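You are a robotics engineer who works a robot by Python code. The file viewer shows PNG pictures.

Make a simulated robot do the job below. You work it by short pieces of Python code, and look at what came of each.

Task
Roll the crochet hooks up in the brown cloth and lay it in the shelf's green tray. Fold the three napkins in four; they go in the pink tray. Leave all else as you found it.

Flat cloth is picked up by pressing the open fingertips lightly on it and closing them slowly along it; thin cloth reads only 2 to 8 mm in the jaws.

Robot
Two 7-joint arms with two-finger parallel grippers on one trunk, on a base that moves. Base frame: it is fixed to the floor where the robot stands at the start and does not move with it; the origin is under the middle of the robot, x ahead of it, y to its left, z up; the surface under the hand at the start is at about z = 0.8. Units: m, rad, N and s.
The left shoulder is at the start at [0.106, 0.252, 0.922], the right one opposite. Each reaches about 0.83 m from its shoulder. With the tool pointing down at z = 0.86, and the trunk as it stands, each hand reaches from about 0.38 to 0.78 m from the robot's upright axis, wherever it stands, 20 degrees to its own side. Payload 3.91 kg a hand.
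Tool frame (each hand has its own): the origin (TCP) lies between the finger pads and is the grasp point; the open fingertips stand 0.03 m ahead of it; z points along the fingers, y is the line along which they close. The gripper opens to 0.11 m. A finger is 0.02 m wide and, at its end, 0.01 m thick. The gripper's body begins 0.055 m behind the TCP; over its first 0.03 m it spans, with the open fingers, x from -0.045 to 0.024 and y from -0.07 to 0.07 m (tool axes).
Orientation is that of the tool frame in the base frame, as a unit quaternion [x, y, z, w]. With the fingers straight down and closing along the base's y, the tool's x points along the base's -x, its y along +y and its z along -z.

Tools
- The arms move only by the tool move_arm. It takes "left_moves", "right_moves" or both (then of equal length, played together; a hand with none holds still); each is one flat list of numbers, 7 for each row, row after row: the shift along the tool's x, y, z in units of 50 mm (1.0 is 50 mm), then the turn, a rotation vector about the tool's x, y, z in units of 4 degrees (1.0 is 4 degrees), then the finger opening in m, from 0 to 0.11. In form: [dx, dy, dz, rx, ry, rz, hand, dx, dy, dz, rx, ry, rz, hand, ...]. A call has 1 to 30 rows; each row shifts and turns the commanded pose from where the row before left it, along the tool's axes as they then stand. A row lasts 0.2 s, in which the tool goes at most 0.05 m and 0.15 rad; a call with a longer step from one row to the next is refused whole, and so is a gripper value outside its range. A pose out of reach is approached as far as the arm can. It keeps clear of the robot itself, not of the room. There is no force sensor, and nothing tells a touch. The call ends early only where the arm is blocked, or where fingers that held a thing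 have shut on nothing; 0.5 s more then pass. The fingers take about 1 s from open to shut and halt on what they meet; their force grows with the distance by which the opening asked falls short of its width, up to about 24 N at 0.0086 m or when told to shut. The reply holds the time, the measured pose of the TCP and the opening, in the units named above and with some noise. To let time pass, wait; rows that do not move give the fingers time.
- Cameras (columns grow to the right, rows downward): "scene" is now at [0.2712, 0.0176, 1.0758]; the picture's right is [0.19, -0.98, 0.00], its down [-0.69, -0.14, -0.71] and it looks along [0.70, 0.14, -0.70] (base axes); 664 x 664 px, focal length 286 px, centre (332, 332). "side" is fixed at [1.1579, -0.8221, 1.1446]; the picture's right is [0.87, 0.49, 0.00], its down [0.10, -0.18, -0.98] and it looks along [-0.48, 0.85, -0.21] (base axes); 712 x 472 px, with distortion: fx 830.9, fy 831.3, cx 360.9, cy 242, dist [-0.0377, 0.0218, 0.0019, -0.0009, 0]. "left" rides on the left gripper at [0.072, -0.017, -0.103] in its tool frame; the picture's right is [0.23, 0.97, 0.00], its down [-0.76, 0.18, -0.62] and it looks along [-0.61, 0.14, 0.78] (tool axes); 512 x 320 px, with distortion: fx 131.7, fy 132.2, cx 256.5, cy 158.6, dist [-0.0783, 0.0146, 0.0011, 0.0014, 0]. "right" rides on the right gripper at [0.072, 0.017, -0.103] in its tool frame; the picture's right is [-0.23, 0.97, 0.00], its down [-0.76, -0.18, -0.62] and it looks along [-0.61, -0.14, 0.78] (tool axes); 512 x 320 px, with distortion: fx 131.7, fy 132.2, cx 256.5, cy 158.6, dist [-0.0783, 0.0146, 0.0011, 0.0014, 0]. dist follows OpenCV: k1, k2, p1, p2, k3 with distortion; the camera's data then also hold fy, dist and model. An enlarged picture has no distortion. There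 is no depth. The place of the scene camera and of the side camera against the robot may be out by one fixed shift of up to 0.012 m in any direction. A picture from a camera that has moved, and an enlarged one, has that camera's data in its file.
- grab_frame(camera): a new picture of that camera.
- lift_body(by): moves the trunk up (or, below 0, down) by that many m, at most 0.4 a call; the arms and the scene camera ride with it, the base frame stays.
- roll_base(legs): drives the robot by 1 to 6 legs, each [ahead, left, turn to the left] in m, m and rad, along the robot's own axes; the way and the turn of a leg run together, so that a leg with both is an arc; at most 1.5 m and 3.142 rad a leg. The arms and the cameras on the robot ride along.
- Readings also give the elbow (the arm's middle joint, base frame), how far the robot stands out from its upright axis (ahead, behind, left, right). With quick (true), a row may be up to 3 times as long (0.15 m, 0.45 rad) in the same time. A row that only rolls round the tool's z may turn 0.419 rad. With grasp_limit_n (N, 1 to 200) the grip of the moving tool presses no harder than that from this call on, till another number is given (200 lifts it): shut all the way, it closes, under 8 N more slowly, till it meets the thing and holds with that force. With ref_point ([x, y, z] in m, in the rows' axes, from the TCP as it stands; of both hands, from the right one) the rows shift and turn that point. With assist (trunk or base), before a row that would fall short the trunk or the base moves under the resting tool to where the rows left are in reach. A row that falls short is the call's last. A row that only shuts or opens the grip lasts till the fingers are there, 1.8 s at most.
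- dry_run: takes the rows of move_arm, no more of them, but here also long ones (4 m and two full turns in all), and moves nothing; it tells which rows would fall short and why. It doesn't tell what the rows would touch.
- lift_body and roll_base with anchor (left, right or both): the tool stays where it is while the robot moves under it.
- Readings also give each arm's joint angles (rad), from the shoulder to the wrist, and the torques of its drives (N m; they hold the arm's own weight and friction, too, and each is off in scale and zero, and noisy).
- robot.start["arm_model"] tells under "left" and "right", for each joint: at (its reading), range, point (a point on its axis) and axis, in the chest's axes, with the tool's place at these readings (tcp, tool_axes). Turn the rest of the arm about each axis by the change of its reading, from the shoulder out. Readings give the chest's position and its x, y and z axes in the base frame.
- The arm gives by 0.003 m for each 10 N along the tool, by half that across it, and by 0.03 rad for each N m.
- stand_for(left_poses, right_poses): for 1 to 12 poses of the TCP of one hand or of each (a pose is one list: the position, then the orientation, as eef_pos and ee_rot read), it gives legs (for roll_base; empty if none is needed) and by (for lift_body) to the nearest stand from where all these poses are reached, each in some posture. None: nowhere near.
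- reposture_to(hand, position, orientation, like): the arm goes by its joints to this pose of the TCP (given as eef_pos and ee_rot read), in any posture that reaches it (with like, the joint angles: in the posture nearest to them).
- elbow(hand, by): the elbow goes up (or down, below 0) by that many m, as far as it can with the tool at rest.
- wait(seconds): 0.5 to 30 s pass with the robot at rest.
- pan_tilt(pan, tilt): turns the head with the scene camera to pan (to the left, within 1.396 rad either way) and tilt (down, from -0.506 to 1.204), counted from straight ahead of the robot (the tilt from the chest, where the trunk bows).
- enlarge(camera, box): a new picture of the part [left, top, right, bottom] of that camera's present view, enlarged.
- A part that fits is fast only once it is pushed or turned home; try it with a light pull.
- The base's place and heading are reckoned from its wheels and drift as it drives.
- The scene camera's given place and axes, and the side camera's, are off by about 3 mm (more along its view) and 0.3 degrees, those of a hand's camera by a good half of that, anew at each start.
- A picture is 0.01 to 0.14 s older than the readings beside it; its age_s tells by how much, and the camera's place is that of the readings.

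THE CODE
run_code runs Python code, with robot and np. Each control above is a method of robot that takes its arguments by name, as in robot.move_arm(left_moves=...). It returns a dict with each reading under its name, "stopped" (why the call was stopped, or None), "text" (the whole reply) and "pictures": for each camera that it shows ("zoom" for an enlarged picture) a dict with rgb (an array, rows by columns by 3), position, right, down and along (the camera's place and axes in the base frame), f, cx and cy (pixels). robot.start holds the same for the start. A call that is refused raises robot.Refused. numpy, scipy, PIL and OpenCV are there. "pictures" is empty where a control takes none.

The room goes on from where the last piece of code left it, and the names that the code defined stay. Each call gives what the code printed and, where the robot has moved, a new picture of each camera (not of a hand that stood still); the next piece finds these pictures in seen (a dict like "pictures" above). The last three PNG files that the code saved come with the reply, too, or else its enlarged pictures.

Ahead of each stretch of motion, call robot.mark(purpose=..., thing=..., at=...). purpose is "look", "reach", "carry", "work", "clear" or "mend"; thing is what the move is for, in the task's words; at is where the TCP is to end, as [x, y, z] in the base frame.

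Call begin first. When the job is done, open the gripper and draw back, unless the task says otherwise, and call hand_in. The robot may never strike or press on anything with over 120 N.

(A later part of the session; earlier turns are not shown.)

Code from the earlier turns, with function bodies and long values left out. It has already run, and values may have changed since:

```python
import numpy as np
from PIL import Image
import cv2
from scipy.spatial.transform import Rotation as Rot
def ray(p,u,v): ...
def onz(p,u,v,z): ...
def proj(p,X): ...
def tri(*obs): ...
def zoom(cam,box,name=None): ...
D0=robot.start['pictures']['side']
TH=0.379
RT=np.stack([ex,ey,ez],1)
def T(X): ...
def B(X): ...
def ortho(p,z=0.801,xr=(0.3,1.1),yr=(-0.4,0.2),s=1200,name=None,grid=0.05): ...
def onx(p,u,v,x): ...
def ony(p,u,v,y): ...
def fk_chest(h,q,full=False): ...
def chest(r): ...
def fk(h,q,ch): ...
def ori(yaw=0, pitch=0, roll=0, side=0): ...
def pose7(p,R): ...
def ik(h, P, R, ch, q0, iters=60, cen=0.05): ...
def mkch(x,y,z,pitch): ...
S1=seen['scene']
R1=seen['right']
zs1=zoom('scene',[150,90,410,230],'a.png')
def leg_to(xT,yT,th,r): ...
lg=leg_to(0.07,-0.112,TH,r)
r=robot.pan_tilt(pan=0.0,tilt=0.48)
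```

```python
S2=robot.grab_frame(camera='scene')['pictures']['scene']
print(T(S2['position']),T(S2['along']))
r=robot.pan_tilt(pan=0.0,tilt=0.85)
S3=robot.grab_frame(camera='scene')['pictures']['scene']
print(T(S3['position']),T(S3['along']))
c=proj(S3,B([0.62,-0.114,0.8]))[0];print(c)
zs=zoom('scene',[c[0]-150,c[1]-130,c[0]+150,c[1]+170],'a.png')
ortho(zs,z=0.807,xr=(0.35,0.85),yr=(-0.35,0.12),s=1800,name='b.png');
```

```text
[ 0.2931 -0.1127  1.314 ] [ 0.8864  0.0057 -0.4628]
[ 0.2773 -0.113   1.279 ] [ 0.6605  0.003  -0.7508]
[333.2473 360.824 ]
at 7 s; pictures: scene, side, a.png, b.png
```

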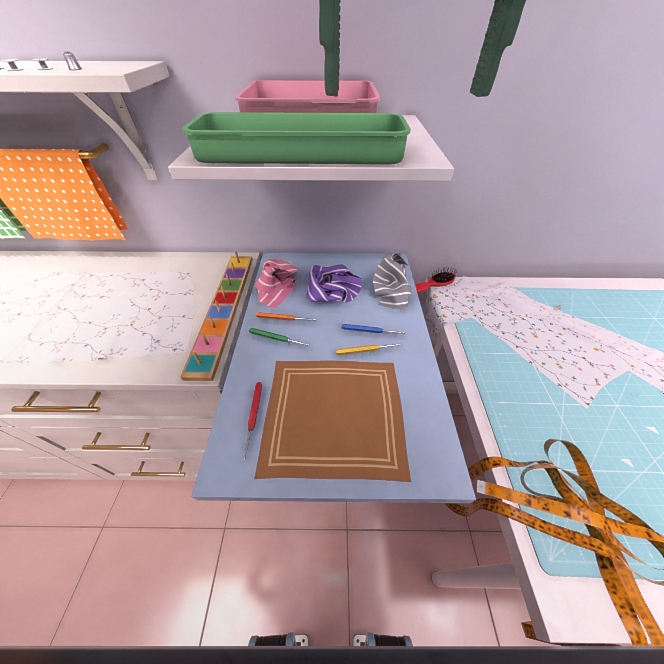

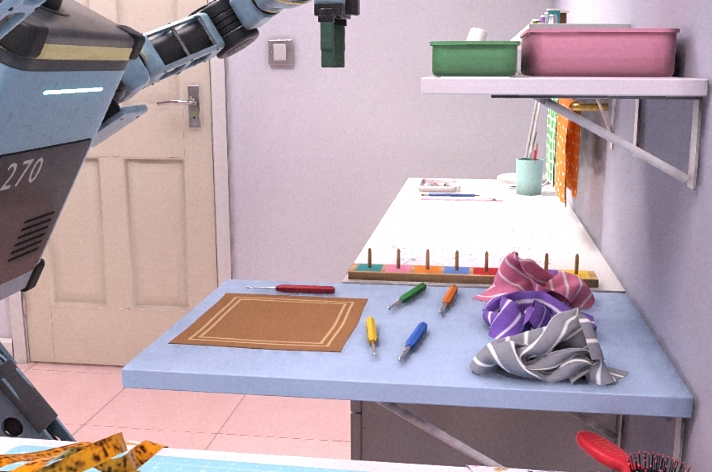

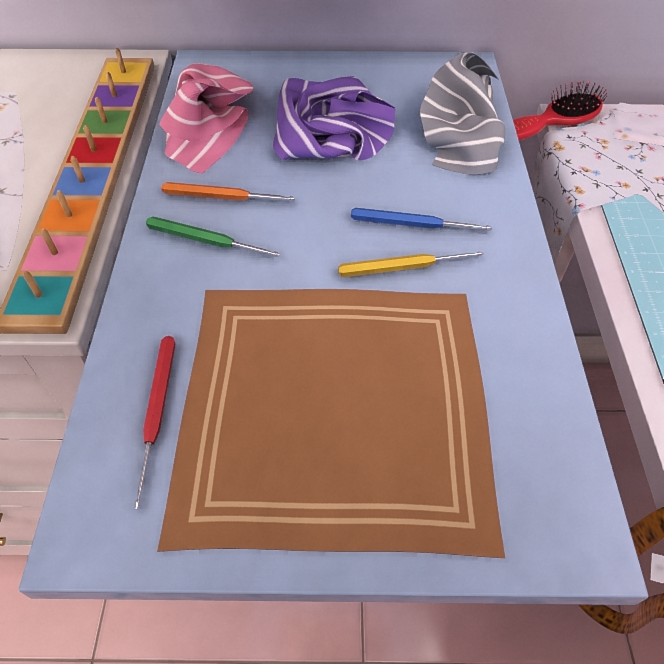

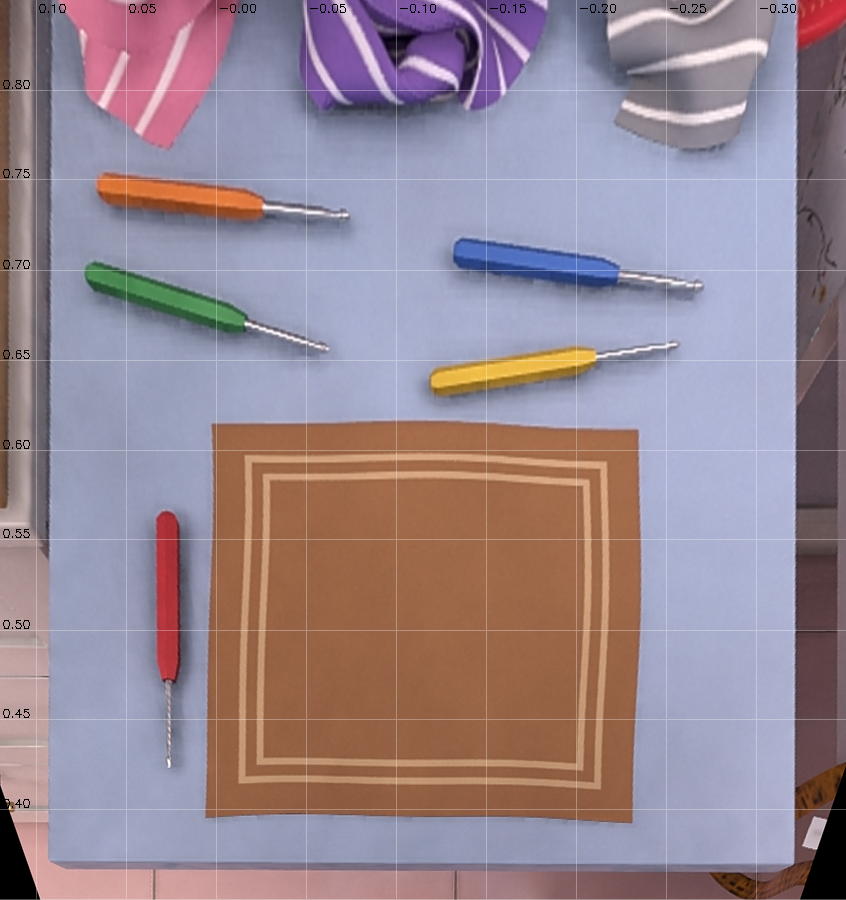

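```python
def tp(r,h): return T(r[h+'_eef_pos']),RT.T@Rot.from_quat(r[h+'_ee_rot']).as_matrix()
def tips(r,h):
    P,R=tp(r,h);w=r[h+'_grip_width']/2
    return [P+R@np.array([0,s*(w+0.005),0.03]) for s in(1,-1)]
def draw_fingers(p,r,h,im=None):
    im=np.ascontiguousarray(p['rgb'].copy()) if im is None else im
    P,R=tp(r,h);w=r[h+'_grip_width']/2
    for s in(1,-1):
        c=[P+R@np.array([a,s*(w+b),0.03]) for a,b in[(-.01,0),(.01,0),(.01,.01),(-.01,.01)]]
        uv=proj(p,[B(x) for x in c]);cv2.polylines(im,[np.round(uv*8).astype('i4')],True,(255,0,0),1,cv2.LINE_AA,3)
    return im
za=zoom('scene',[300,0,520,120]);Image.fromarray(draw_fingers(za,r,'right')).save('a.png')
zb=zoom('side',[280,0,400,80]);Image.fromarray(draw_fingers(zb,r,'right')).save('b.png')
zr=zoom('right',[180,0,350,110]);zl=zoom('left',[50,0,230,130])
a=ortho(zr,z=0.807,xr=(0.35,0.85),yr=(-0.35,0.12),s=1400);b=ortho(zl,z=0.807,xr=(0.35,0.85),yr=(-0.35,0.12),s=1400)
Image.fromarray(np.hstack([a,b])).save('c.png')
print(tp(r,'right'),tp(r,'left'))
```

```text
(array([ 0.5863, -0.1726,  1.2608]), array([[-1.    , -0.0076,  0.0004],
       [-0.0076,  1.    ,  0.002 ],
       [-0.0004,  0.002 , -1.    ]])) (array([0.5317, 0.2654, 1.1696]), array([[-1.    ,  0.0027,  0.0079],
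       [ 0.0026,  1.    , -0.0015],
       [-0.0079, -0.0015, -1.    ]]))
at 7 s; pictures: a.png, b.png, c.png
```

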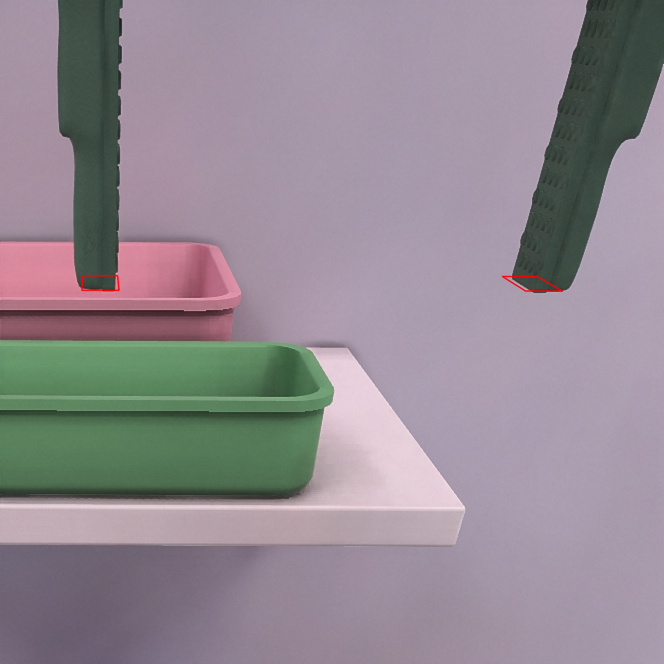

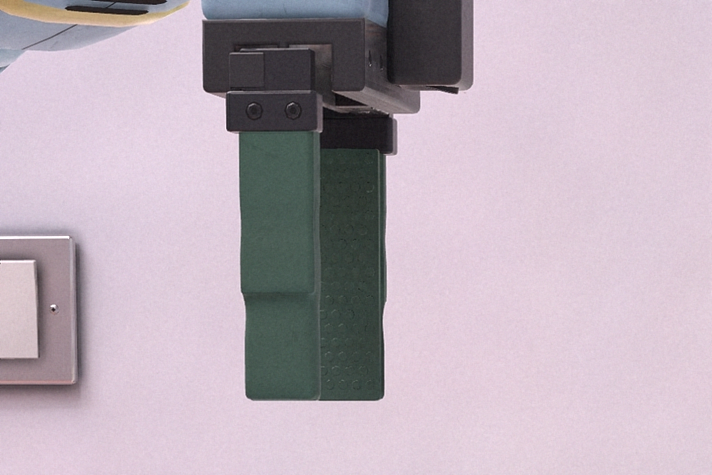

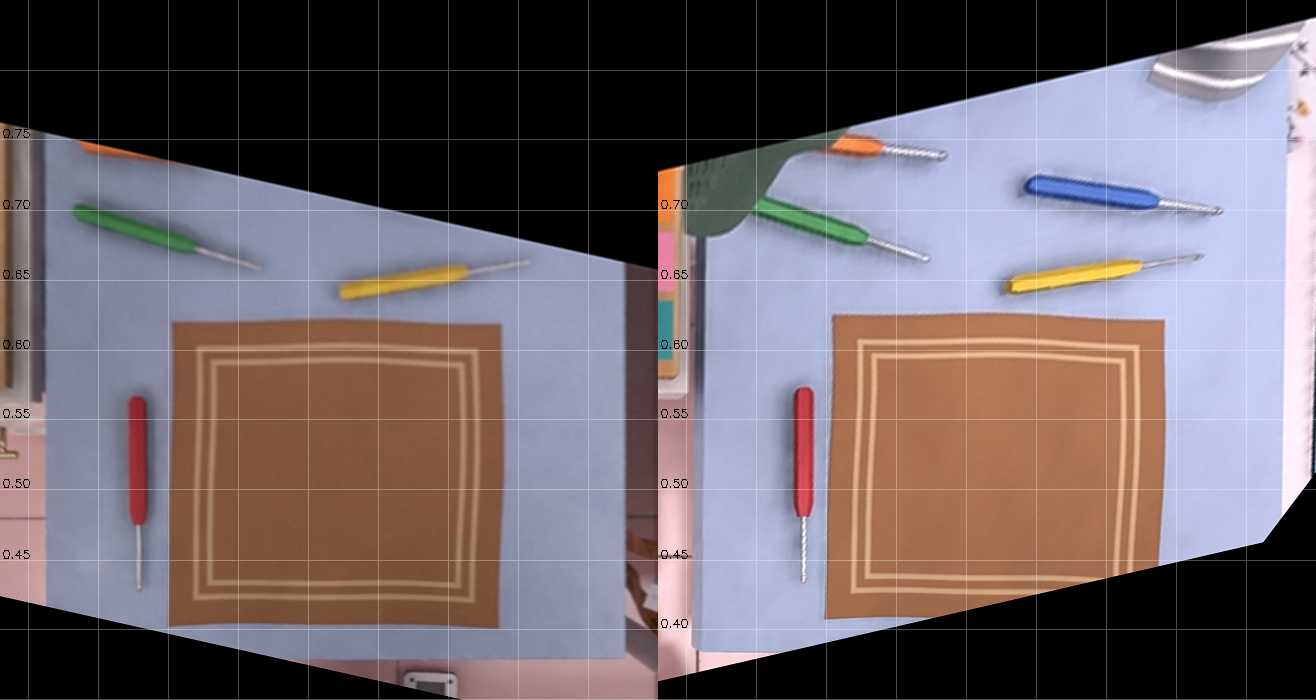

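```python
from scipy.spatial.transform import Slerp
HS=('left','right')
cmd={h:list(tp(r,h))+[0.11] for h in HS};last=r
def rv(Ra,Rb): return Rot.from_matrix(Ra.T@Rb).as_rotvec()
def W(p=None,R=None,g=None,n=None): return dict(p=p,R=R,g=g,n=n)
def expand(h,wps,v=0.035,w=0.12,start=None):
    P,R,g=start or cmd[h];out=[]
    for k in wps:
        P2=P if k['p'] is None else np.array(k['p'],float);R2=R if k['R'] is None else k['R'];g2=g if k['g'] is None else k['g']
        a=rv(R,R2);n=k['n'] or max(1,int(np.ceil(max(np.linalg.norm(P2-P)/v,np.linalg.norm(a)/w))))
        for i in range(1,n+1):
            s=i/n;out.append((P+(P2-P)*s,R@Rot.from_rotvec(a*s).as_matrix(),g+(g2-g)*s))
        P,R,g=P2,R2,g2
    return out
def rows(h,seq,start=None):
    P,R,g=start or cmd[h];o=[]
    for P2,R2,g2 in seq:
        o+=list(R.T@(P2-P)/0.05)+list(np.degrees(rv(R,R2))/4)+[float(np.clip(g2,0,0.11))];P,R=P2,R2
    return [float(x) for x in o]
def pad(L,R_):
    n=max(len(L or[]),len(R_ or[]))
    f=lambda s:None if not s else s+[s[-1]]*(n-len(s))
    return f(L),f(R_),n
def report(r):
    for h in HS:
        P,R=tp(r,h);q=np.array(r[h+'_joint angles'])
        print(h[0],'P',P,'err',np.round((P-cmd[h][0])*1000,1),'rot%.1f'%np.degrees(np.linalg.norm(rv(R,cmd[h][1]))),'g',r[h+'_grip_width'],'q',np.round(q,2),'elb',np.round(T(r[h+'_elbow']),2))
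def play(L=None,R=None,dry=False,quiet=False,**kw):
    global last
    L,R,n=pad(L,R);sq={'left':L,'right':R}
    if dry:
        st_=max(1,int(np.ceil(n/30)));idx=sorted(set(list(range(n-1,-1,-st_))))
        a={h+'_moves':rows(h,[sq[h][i] for i in idx]) for h in HS if sq[h]}
        print(n,'rows:',robot.dry_run(**a)['text']);return
    for i in range(0,n,30):
        a={h+'_moves':rows(h,sq[h][i:i+30]) for h in HS if sq[h]}
        r=robot.move_arm(**a,**kw);last=r
        for h in HS:
            if sq[h]: cmd[h]=list(sq[h][i:i+30][-1])
        if r['stopped']:
            print('STOPPED',r['stopped']);report(r)
            for h in HS:
                if sq[h]: cmd[h][0],cmd[h][1]=tp(r,h)
            raise RuntimeError(r['text'])
    if not quiet: report(r)
    return r
def go(L=None,R=None,v=0.035,w=0.12,**kw):
    return play(expand('left',L,v,w) if L else None,expand('right',R,v,w) if R else None,**kw)
def mark(p,t,at): robot.mark(purpose=p,thing=t,at=[float(x) for x in B(at)])
def chT(r):
    c=chest(r);return T(c[0]),RT.T@c[1]
def simik(h,seq,every=2):
    q=last[h+'_joint angles'];ch=chT(last);s=''
    for P,R,g in seq[::-every][::-1]:
        q,e,m=ik(h,P,R,ch,q,25);s+=' %.2f'%m if e<0.002 else ' X%.3f'%e
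    print(h,s);return q
def curve(h,pts,R=None,g=None,n=None,v=0.04,start=None,rfrac=1.0):
    # bezier through control pts, eased
    P0,R0,g0=start or cmd[h];C=[P0]+[np.array(p,float) for p in pts];R=R0 if R is None else R;g=g0 if g is None else g
    ts=np.linspace(0,1,200)[:,None];Q=[np.tile(c,(200,1)) for c in C]
    while len(Q)>1: Q=[a*(1-ts)+b*ts for a,b in zip(Q,Q[1:])]
    Q=Q[0];d=np.r_[0,np.cumsum(np.linalg.norm(np.diff(Q,axis=0),axis=1))];a=rv(R0,R)
    n=n or max(2,int(np.ceil(1.2*max(d[-1]/v,np.linalg.norm(a)/0.135/rfrac))))
    ease=lambda s:0.6*s+0.4*(3*s*s-2*s**3)
    out=[]
    for i in range(1,n+1):
        s=ease(i/n);sr=ease(min(1,i/n/rfrac))
        P=np.array([np.interp(s*d[-1],d,Q[:,k]) for k in range(3)]) if d[-1]>1e-6 else P0
        out.append((P,R0@Rot.from_rotvec(a*sr).as_matrix(),g0+(g-g0)*sr))
    return out
def hold(seq,n,g=None): return [(seq[-1][0],seq[-1][1],seq[-1][2] if g is None else g)]*n
off=np.array([0.005,-0.005,0])
HK={}
for n,(a,b) in {'red':((0.565,0.027),(0.424,0.026)),'green':((0.699,0.072),(0.656,-0.062)),'orange':((0.746,0.066),(0.730,-0.074)),'blue':((0.710,-0.132),(0.691,-0.270)),'yellow':((0.637,-0.119),(0.659,-0.257))}.items():
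    a=np.array(a);b=np.array(b);d=(b-a)/np.linalg.norm(b-a);HK[n]=(a+d*0.055+off[:2],np.degrees(np.arctan2(d[1],d[0])));print(n,HK[n])
def hookR(h,n):
    a=HK[n][1]
    return ori(yaw=a) if h=='left' else ori(yaw=a+180)
Lq=curve('left',[[0.56,0.12,0.92],[*HK['green'][0]+[-0.012,0],0.862]],hookR('left','green'),0.04,n=18)
Rq=curve('right',[[0.57,-0.2,0.95],[*HK['yellow'][0],0.862]],hookR('right','yellow'),0.04,n=18)
simik('left',Lq);simik('right',Rq);play(Lq,Rq,dry=True)
simik('left',Lq+[(np.array([*HK['orange'][0],0.833]),hookR('left','orange'),0.04)],100)
```

```text
red (array([0.515 , 0.0216]), np.float64(-179.59365376669098))
green (array([0.6872, 0.0146]), np.float64(-107.79120310874661))
orange (array([0.7448, 0.0064]), np.float64(-96.519801751657))
blue (array([ 0.7075, -0.1915]), np.float64(-97.83926333180543))
yellow (array([ 0.6507, -0.1783]), np.float64(-80.94211187138234))
left  0.09 0.18 0.28 0.37 0.45 0.51 0.55 0.57 0.58
right  0.12 0.20 0.26 0.28 0.07 X0.065 X0.144 X0.156 X0.118
18 rows: right hand would fall short: row 11, 12, 13, 14, 15, 16, 17, 18 (row 11: joint 7 at its end (1 is at the shoulder); short by 0.005 m and 0.017 rad; another posture of the arm reaches the last pose; with assist the robot looks for a place from which the rows are in reach)
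left  0.47
at 7 s; pictures: scene, side
```

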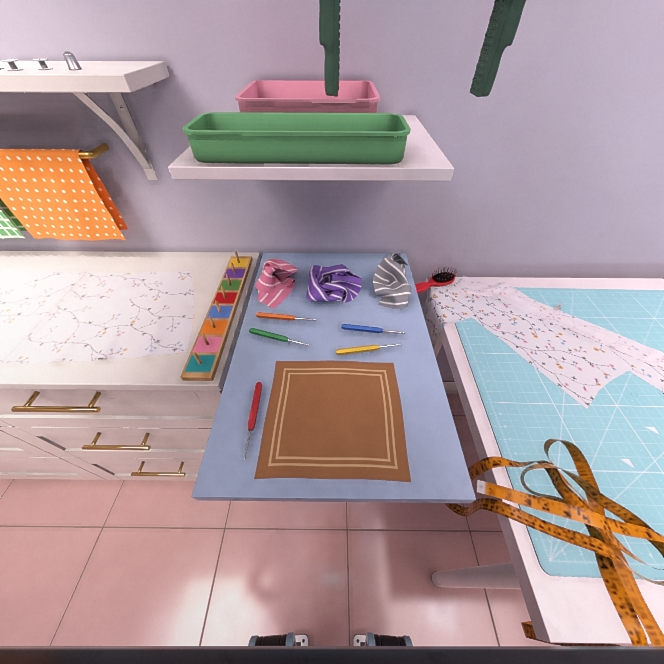

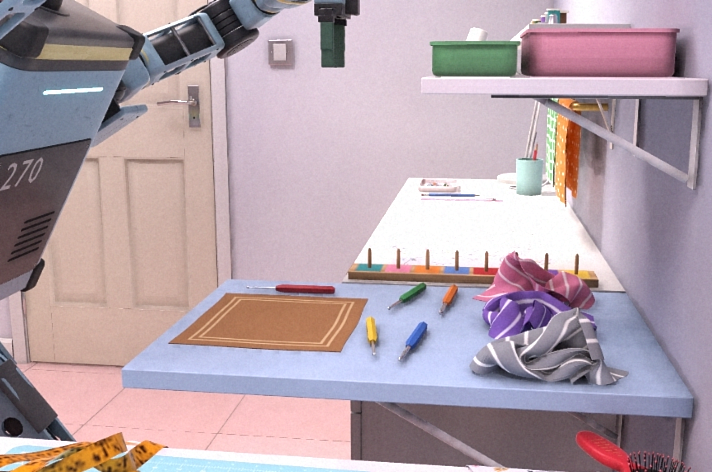

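```python
def hookR(h,n): return ori(yaw=HK[n][1])
Rq=curve('right',[[0.57,-0.2,0.95],[*HK['yellow'][0],0.862]],hookR('right','yellow'),0.04,n=18)
simik('right',Rq);play(Lq,Rq,dry=True)
mark('reach','green and yellow crochet hooks',Lq[-1][0])
r=play(Lq,Rq)
```

```text
right  0.13 0.23 0.32 0.40 0.48 0.54 0.59 0.62 0.63
18 rows: every row is in reach
l P [0.6749 0.0139 0.8618] err [-0.3 -0.8 -0.2] rot0.2 g 0.0398 q [ 2.01  0.36 -1.7   1.23  1.57 -1.42 -1.  ] elb [0.46 0.23 1.1 ]
r P [ 0.65   -0.1788  0.8615] err [-0.7 -0.5 -0.5] rot0.4 g 0.0392 q [ 2.13  0.24 -1.89  1.28 -1.43  1.3  -0.71] elb [ 0.47 -0.42  1.13]
at 12 s; pictures: scene, right, left, side
```

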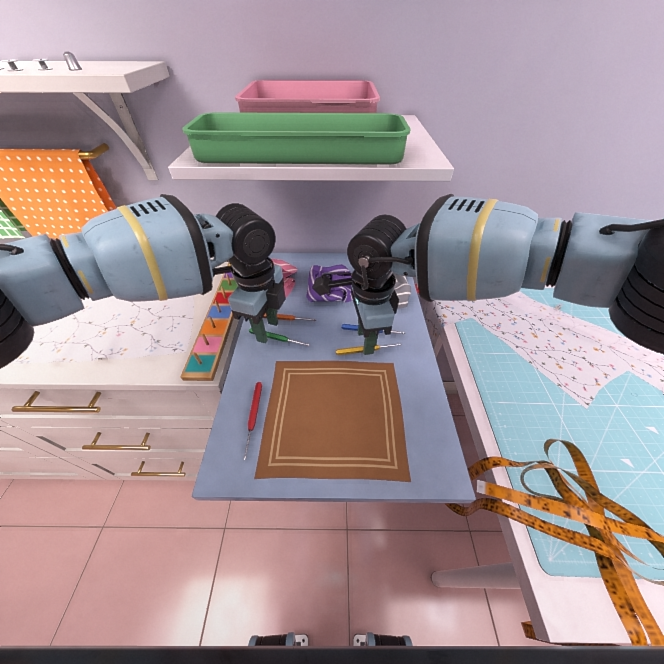

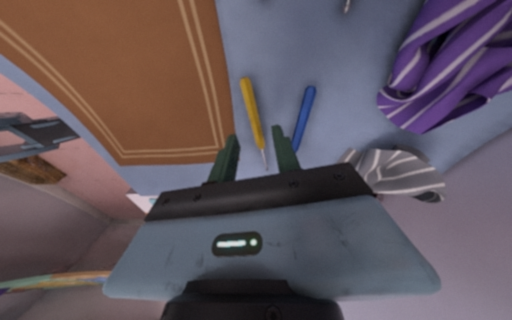

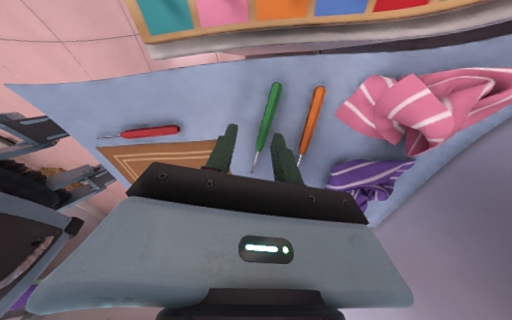

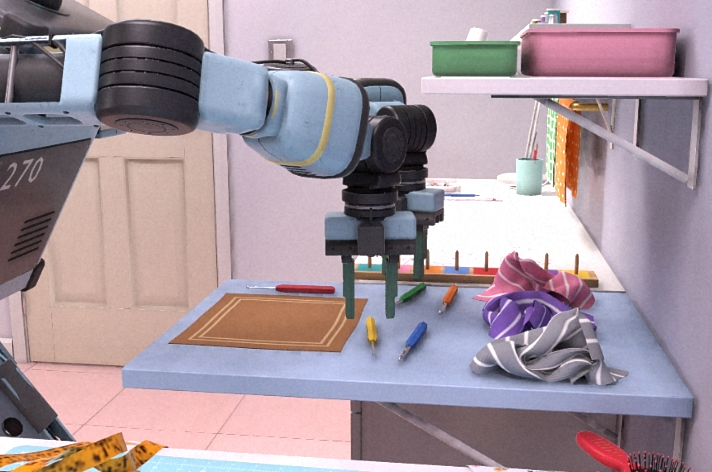

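```python
zb=zoom('side',[320,240,460,370]);im=draw_fingers(zb,r,'right');im=draw_fingers(zb,r,'left',im);Image.fromarray(im).save('a.png')
za=zoom('scene',[240,290,410,380]);im=draw_fingers(za,r,'right');im=draw_fingers(za,r,'left',im);Image.fromarray(im).save('b.png')
zr=zoom('right',[180,50,350,180]);zl=zoom('left',[200,60,360,185])
a=draw_fingers(zr,r,'right');b=draw_fingers(zl,r,'left')
a2=ortho(zr,z=0.807,xr=(0.6,0.76),yr=(-0.29,-0.09),s=2560,grid=0.02);b2=ortho(zl,z=0.807,xr=(0.62,0.78),yr=(-0.1,0.1),s=2560,grid=0.02)
def hs(*ims):
    H=max(i.shape[0] for i in ims);return np.hstack([np.pad(i,((0,H-i.shape[0]),(0,0),(0,0))) for i in ims])
def vs(*ims):
    W_=max(i.shape[1] for i in ims);return np.vstack([np.pad(i,((0,0),(0,W_-i.shape[1]),(0,0))) for i in ims])
def sv(im,n): Image.fromarray(im).save(n)
sv(vs(hs(b,a),hs(b2,a2)),'c.png')
```

```text
at 12 s; pictures: a.png, b.png, c.png
```

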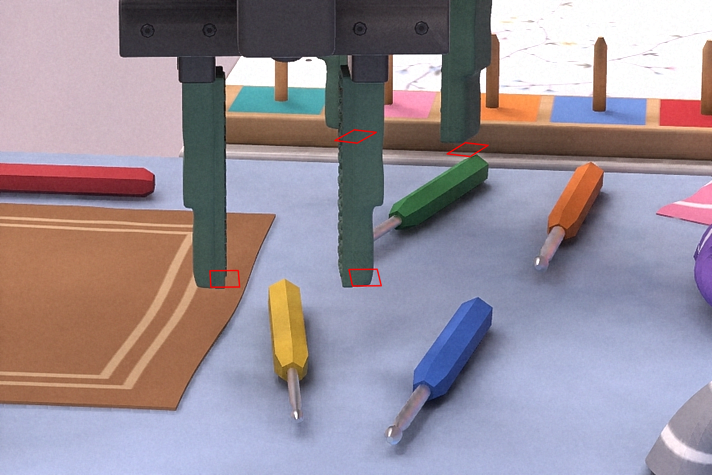

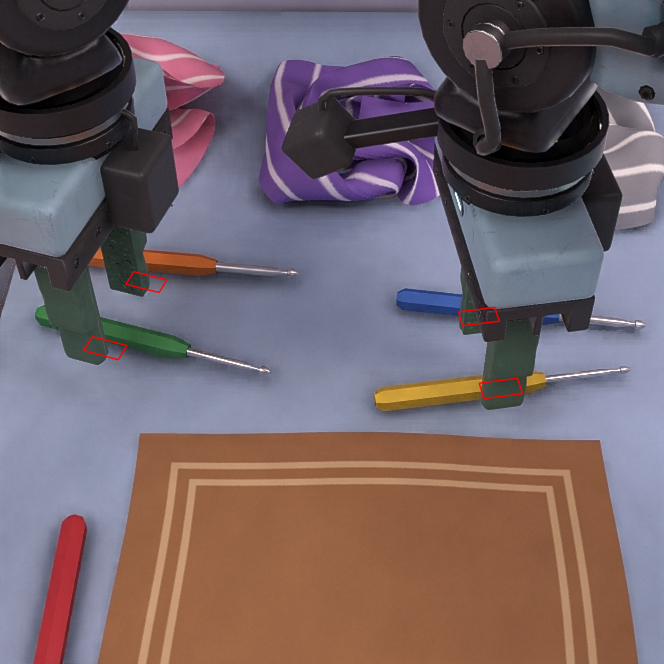

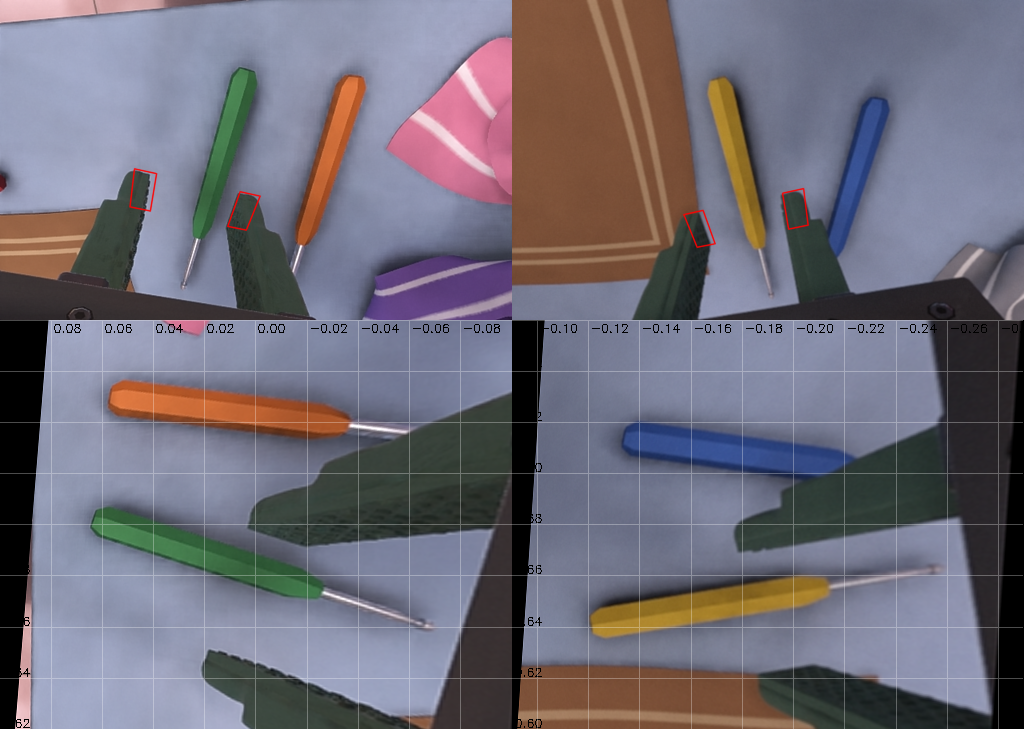

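```python
mark('reach','green and yellow crochet hooks',[0.6875,0.0165,0.8325])
go(L=[W([0.686,0.016,0.85],n=1),W([0.6875,0.0165,0.838],g=0.034,n=1),W([0.6875,0.0165,0.832],n=1),W(n=1),W(g=0.0,n=1)],
   R=[W([0.649,-0.172,0.85],n=1),W([0.6488,-0.1705,0.838],g=0.034,n=1),W([0.6488,-0.1705,0.833],n=1),W(n=1),W(g=0.0,n=1)],grasp_limit_n=14)
if min(last['left_grip_width'],last['right_grip_width'])>0.008:
    mark('carry','yellow crochet hook',[0.478,-0.103,0.835])
    Lq=curve('left',[[0.6875,0.0165,0.87],[0.64,0.05,0.87],[0.59,0.065,0.87]],ori(yaw=-90),n=9)
    Rq=curve('right',[[0.6488,-0.1705,0.875],[0.478,-0.103,0.885],[0.478,-0.103,0.845]],ori(yaw=-90),n=9)
    r=play(Lq,Rq)
    zb=zoom('side',[160,250,330,370]);sv(draw_fingers(zb,r,'right'),'a.png')
    zr=zoom('right',[160,30,360,190],'b.png')
    ortho(zr,z=0.802,xr=(0.38,0.64),yr=(-0.26,0.03),s=2400,grid=0.02,name='c.png')
```

```text
l P [0.6866 0.0162 0.8319] err [-0.9 -0.3 -0.1] rot0.2 g 0.012 q [ 1.96  0.32 -1.7   1.13  1.55 -1.38 -1.06] elb [0.46 0.22 1.08]
r P [ 0.6476 -0.1704  0.8336] err [-1.2  0.1  0.6] rot0.4 g 0.012 q [ 2.09  0.2  -1.92  1.25 -1.43  1.25 -0.71] elb [ 0.47 -0.41  1.12]
l P [0.5893 0.0646 0.8701] err [-0.7 -0.4  0.1] rot0.4 g 0.012 q [ 2.04  0.65 -1.71  1.72  1.53 -1.42 -0.5 ] elb [0.42 0.32 1.11]
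r P [ 0.4764 -0.1031  0.8451] err [-1.6 -0.1  0.1] rot0.0 g 0.0118 q [ 2.18  0.16 -1.95  1.84 -1.55  1.19  0.08] elb [ 0.47 -0.39  1.15]
at 16 s; pictures: scene, right, left, side, a.png, b.png, c.png
```

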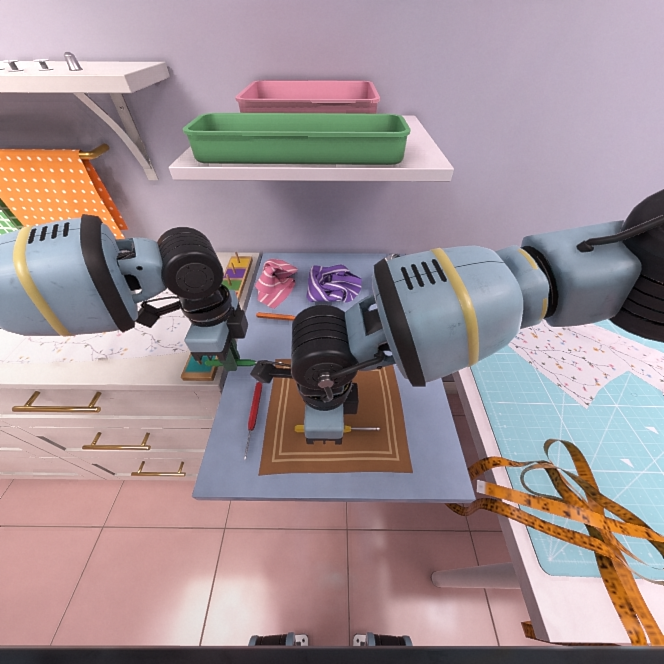

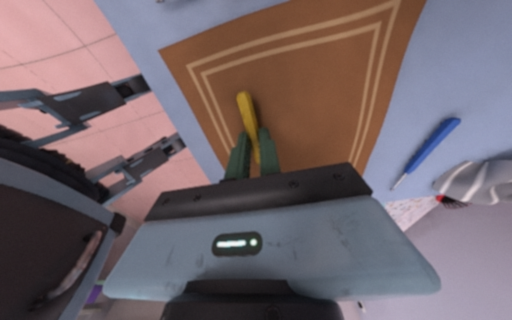

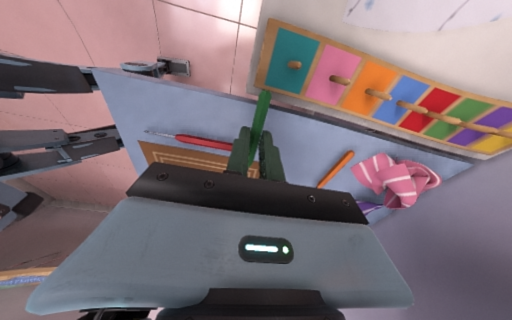

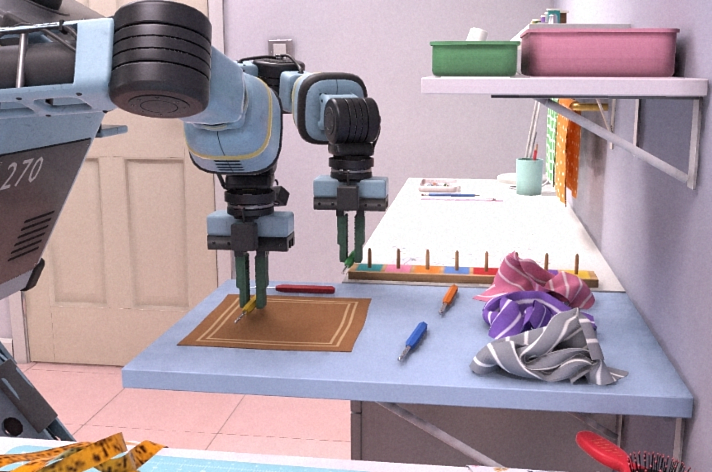

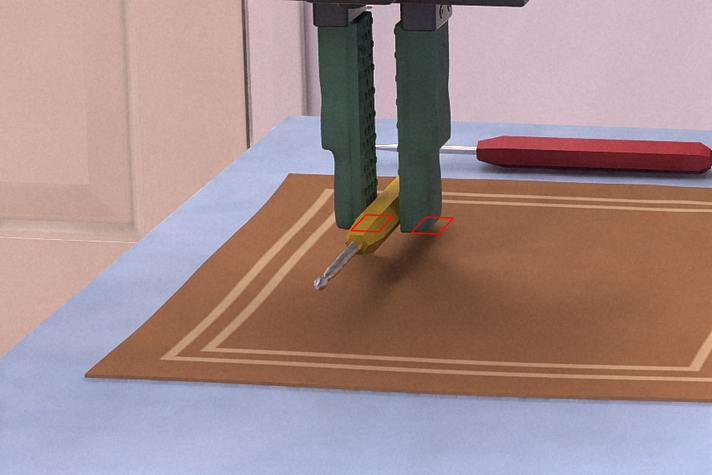

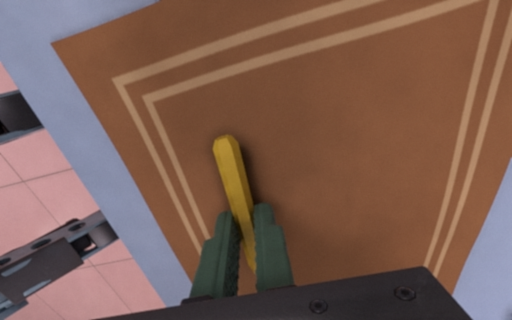

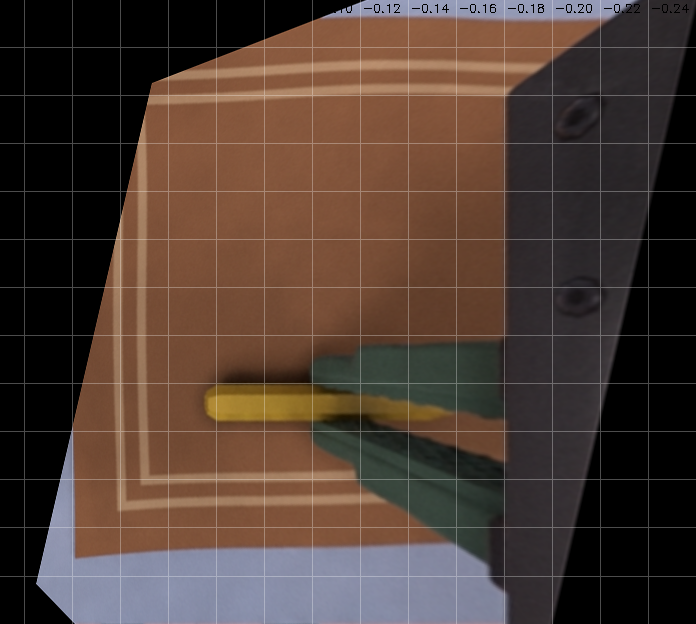

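```python
mark('carry','yellow crochet hook',[0.491,-0.103,0.837])
go(R=[W([0.491,-0.103,0.841],n=1),W([0.491,-0.103,0.8368],n=1),W(n=1),W(g=0.02,n=1)],quiet=True)
mark('carry','green crochet hook',[0.519,-0.109,0.85])
Rq=expand('right',[W([0.491,-0.104,0.858],n=1)])
Rq+=curve('right',[[0.53,-0.23,0.88],[0.64,-0.25,0.87],[0.69,-0.20,0.852]],hookR('right','blue'),0.036,n=11,start=Rq[-1])
Lq=[tuple(cmd['left'])]*4+curve('left',[[0.55,0.0,0.875],[0.52,-0.109,0.875],[0.52,-0.109,0.85]],n=8)
r=play(Lq,Rq)
zb=zoom('side',[200,260,340,360],'a.png')
zl=zoom('left',[180,50,340,190]);zr=zoom('right',[180,50,350,180])
sv(hs(zl['rgb'],zr['rgb']),'b.png')
sv(hs(ortho(zl,z=0.809,xr=(0.44,0.58),yr=(-0.2,0.0),s=2560,grid=0.02),ortho(zr,z=0.807,xr=(0.64,0.78),yr=(-0.29,-0.09),s=2560,grid=0.02)),'c.png')
```

```text
l P [ 0.5192 -0.1098  0.85  ] err [-0.8 -0.8  0. ] rot0.2 g 0.012 q [ 2.    0.24 -1.73  1.72  1.48 -1.41 -0.08] elb [0.47 0.19 1.09]
r P [ 0.6889 -0.2002  0.8517] err [-1.1 -0.2 -0.3] rot0.6 g 0.035 q [ 2.1   0.2  -1.92  1.07 -1.36  1.29 -0.6 ] elb [ 0.47 -0.4   1.12]
at 20 s; pictures: scene, right, left, side, a.png, b.png, c.png
```

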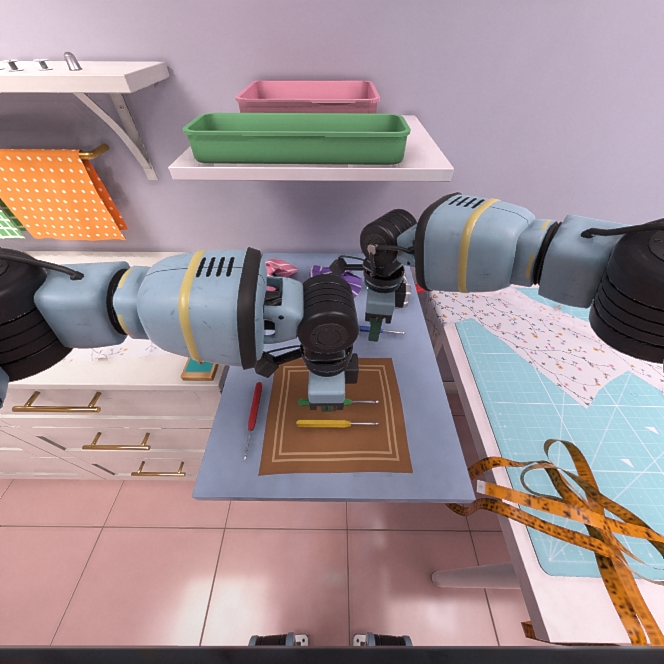

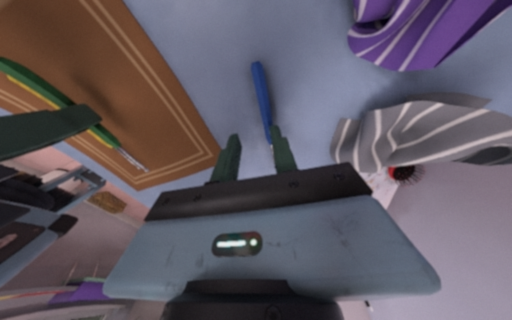

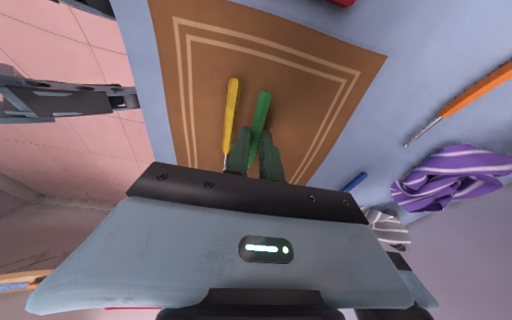

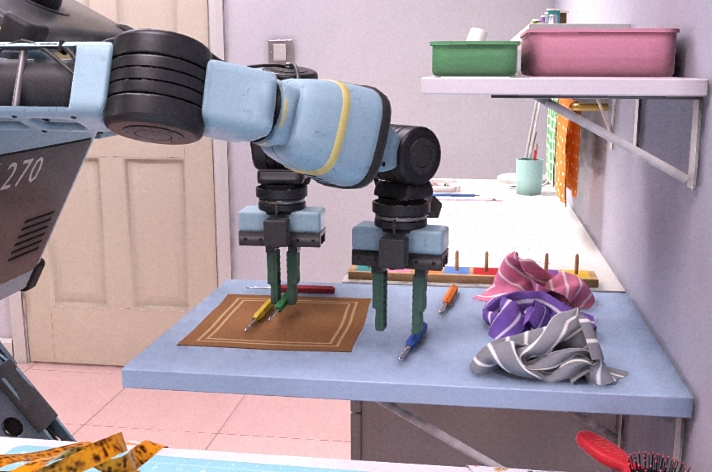

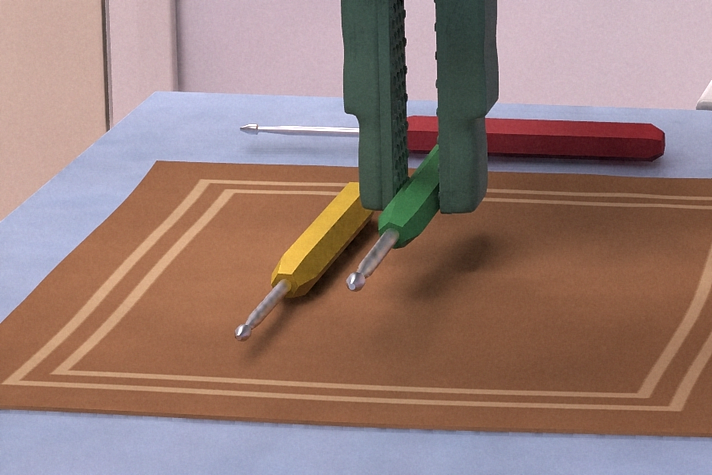

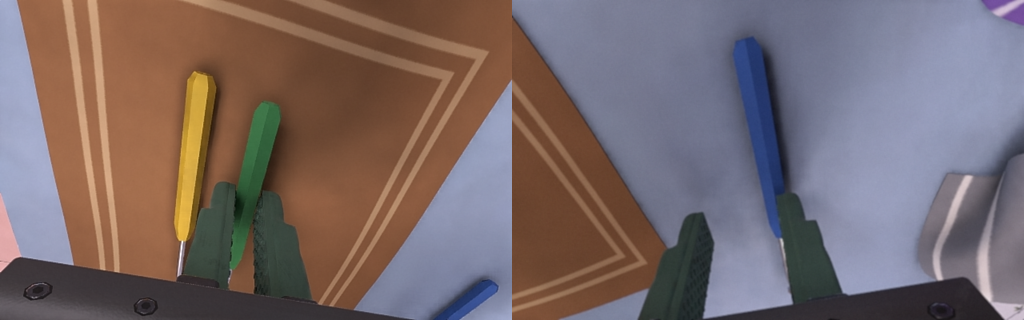

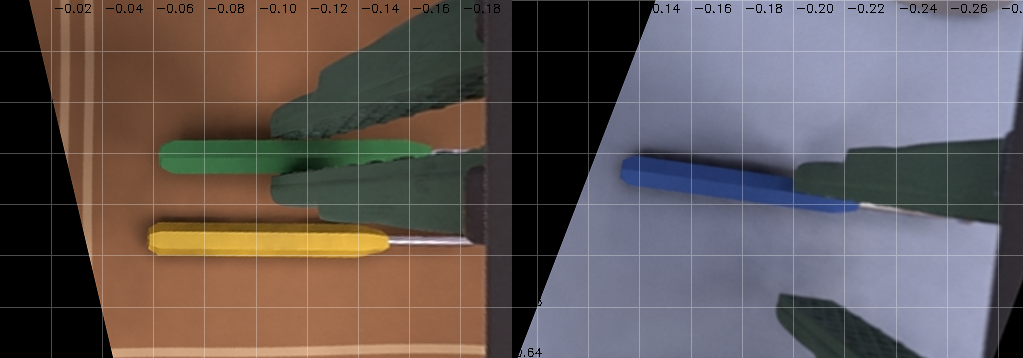

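```python
mark('carry','green crochet hook',[0.5145,-0.108,0.836])
go(L=[W([0.5155,-0.108,0.843],n=1),W([0.515,-0.108,0.838],n=1),W([0.515,-0.108,0.8358],n=1),W(n=1),W(g=0.017,n=1)],
   R=[W([0.7065,-0.185,0.85],n=1),W([0.708,-0.1815,0.839],n=1),W([0.708,-0.1815,0.833],n=1),W(n=1),W(g=0.0,n=1)])
assert last['right_grip_width']>0.008
mark('carry','blue crochet hook',[0.504,-0.103,0.852])
Lq=expand('left',[W([0.515,-0.108,0.856],n=1)])
Lq+=curve('left',[[0.54,0.03,0.875],[0.66,0.05,0.865],[0.715,0.012,0.85]],ori(pitch=12)@ori().T@hookR('left','orange'),0.036,n=11,start=Lq[-1])
Rq=[tuple(cmd['right'])]*2+curve('right',[[0.70,-0.19,0.86],[0.56,-0.22,0.88],[0.504,-0.103,0.875],[0.504,-0.103,0.856]],ori(yaw=-90),n=12)
r=play(Lq,Rq)
zb=zoom('side',[200,260,340,360],'a.png')
zl=zoom('left',[180,50,340,190]);zr=zoom('right',[180,50,350,180])
sv(hs(zl['rgb'],zr['rgb']),'b.png')
sv(hs(ortho(zl,z=0.807,xr=(0.66,0.80),yr=(-0.1,0.1),s=2560,grid=0.02),ortho(zr,z=0.809,xr=(0.44,0.58),yr=(-0.2,0.0),s=2560,grid=0.02)),'c.png')
```

```text
l P [ 0.5145 -0.1087  0.836 ] err [-0.5 -0.7  0.2] rot0.2 g 0.0171 q [ 1.97  0.24 -1.74  1.73  1.45 -1.39 -0.07] elb [0.46 0.19 1.08]
r P [ 0.7074 -0.1821  0.8327] err [-0.6 -0.6 -0.3] rot0.1 g 0.012 q [ 2.04  0.09 -1.92  0.87 -1.36  1.29 -0.67] elb [ 0.47 -0.37  1.1 ]
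l P [0.7149 0.0116 0.8501] err [-0.1 -0.4  0.1] rot0.3 g 0.035 q [ 2.01  0.34 -1.74  1.22  1.42 -1.24 -0.77] elb [0.46 0.22 1.09]
r P [ 0.5033 -0.1039  0.8555] err [-0.7 -0.9 -0.5] rot0.2 g 0.012 q [ 2.2   0.17 -1.94  1.76 -1.5   1.21 -0.02] elb [ 0.47 -0.39  1.15]
at 26 s; pictures: scene, right, left, side, a.png, b.png, c.png
```

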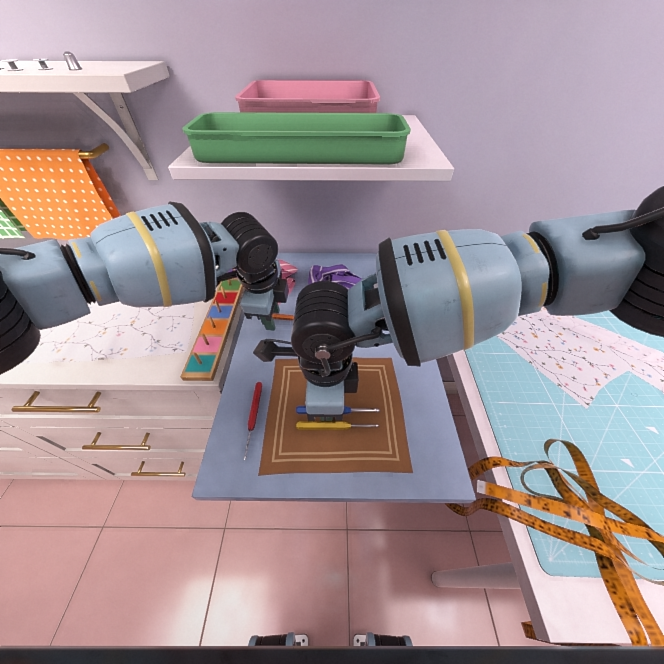

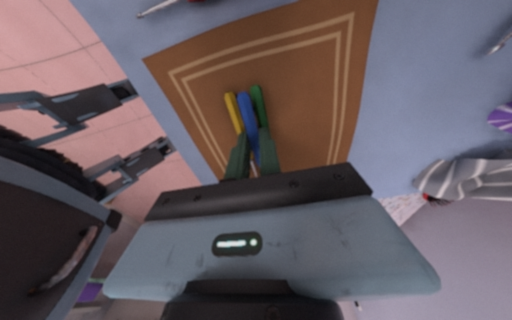

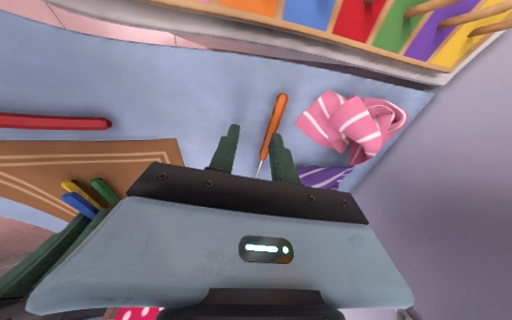

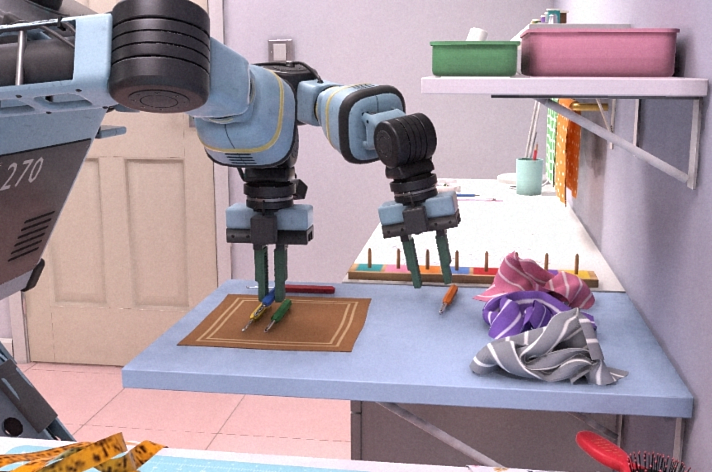

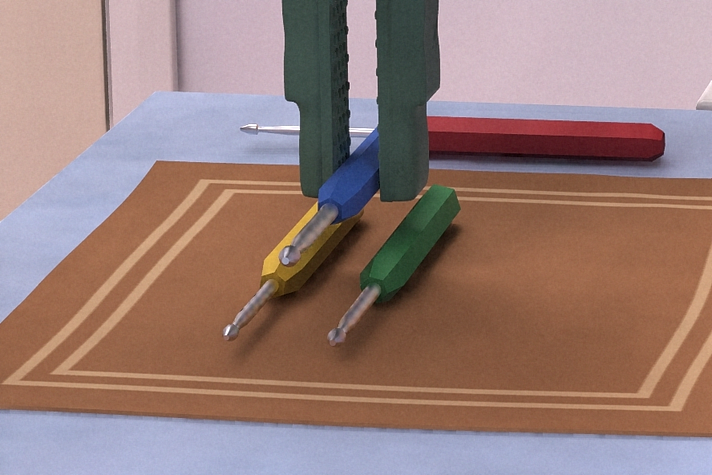

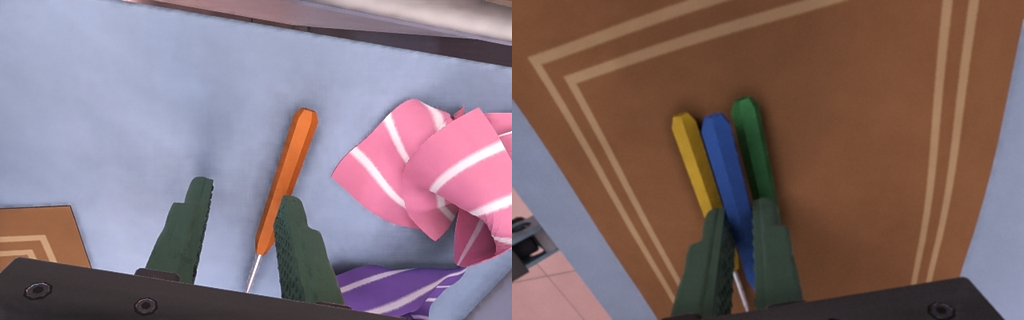

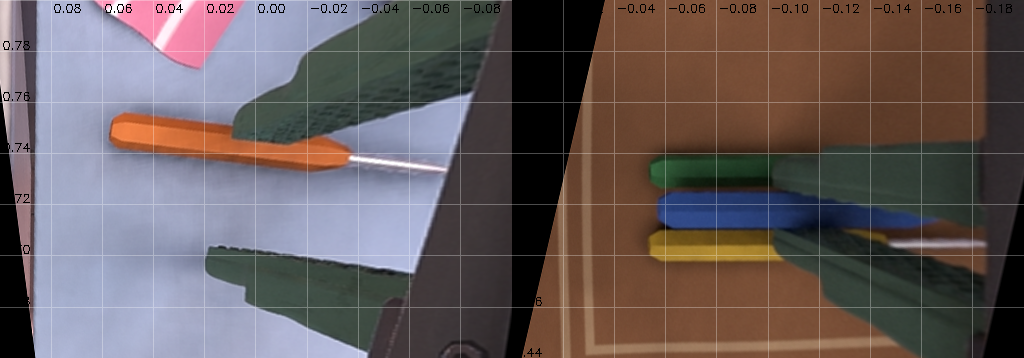

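```python
mark('carry','blue crochet hook',[0.4988,-0.103,0.8475])
Ro=hookR('left','orange');pit=lambda a:ori(pitch=a)@ori().T
go(L=[W([0.736,0.008,0.847],pit(9)@Ro,0.031,n=1),W([0.7445,0.0068,0.841],pit(4)@Ro,0.028,n=1),W([0.7445,0.0068,0.8325],pit(1)@Ro,n=1),W(n=1),W(g=0.0,n=1)],
   R=[W([0.5,-0.103,0.851],n=1),W([0.4992,-0.103,0.8475],n=1),W(n=2),W(g=0.017,n=1)])
assert last['left_grip_width']>0.008
mark('carry','orange crochet hook',[0.494,-0.108,0.86])
Rq=expand('right',[W([0.4992,-0.105,0.865],n=1)])
Rq+=curve('right',[[0.50,-0.2,0.89],[0.49,-0.30,0.89]],ori(yaw=-20),0.03,n=12,start=Rq[-1])
Lq=expand('left',[W([0.738,0.007,0.84],pit(4)@Ro,n=1),W([0.72,0.007,0.848],pit(6)@Ro,n=1)])
Lq+=curve('left',[[0.62,0.01,0.88],[0.494,-0.07,0.885],[0.494,-0.108,0.862]],ori(yaw=-90),n=11,start=Lq[-1])
r=play(Lq,Rq)
zb=zoom('side',[200,260,340,360],'a.png')
zl=zoom('left',[180,50,340,190])
sv(hs(zl['rgb'],ortho(zl,z=0.809,xr=(0.44,0.58),yr=(-0.2,0.0),s=2560,grid=0.02)),'c.png')
```

```text
l P [0.7439 0.0061 0.8321] err [-0.6 -0.7 -0.4] rot0.3 g 0.012 q [ 1.94  0.1  -1.67  0.65  1.58 -1.38 -1.13] elb [0.47 0.14 1.07]
r P [ 0.4985 -0.1033  0.8476] err [-0.7 -0.3  0.1] rot0.1 g 0.0171 q [ 2.19  0.16 -1.95  1.77 -1.51  1.2   0.  ] elb [ 0.47 -0.39  1.15]
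l P [ 0.4936 -0.1087  0.8621] err [-0.4 -0.7  0.1] rot0.2 g 0.012 q [ 2.03  0.25 -1.73  1.83  1.49 -1.42  0.01] elb [0.46 0.19 1.1 ]
r P [ 0.4892 -0.3005  0.8896] err [-0.8 -0.5 -0.4] rot0.1 g 0.0308 q [ 2.32  0.78 -2.    2.15 -1.55  1.27 -1.46] elb [ 0.39 -0.58  1.17]
at 31 s; pictures: scene, right, left, side, a.png, c.png
```

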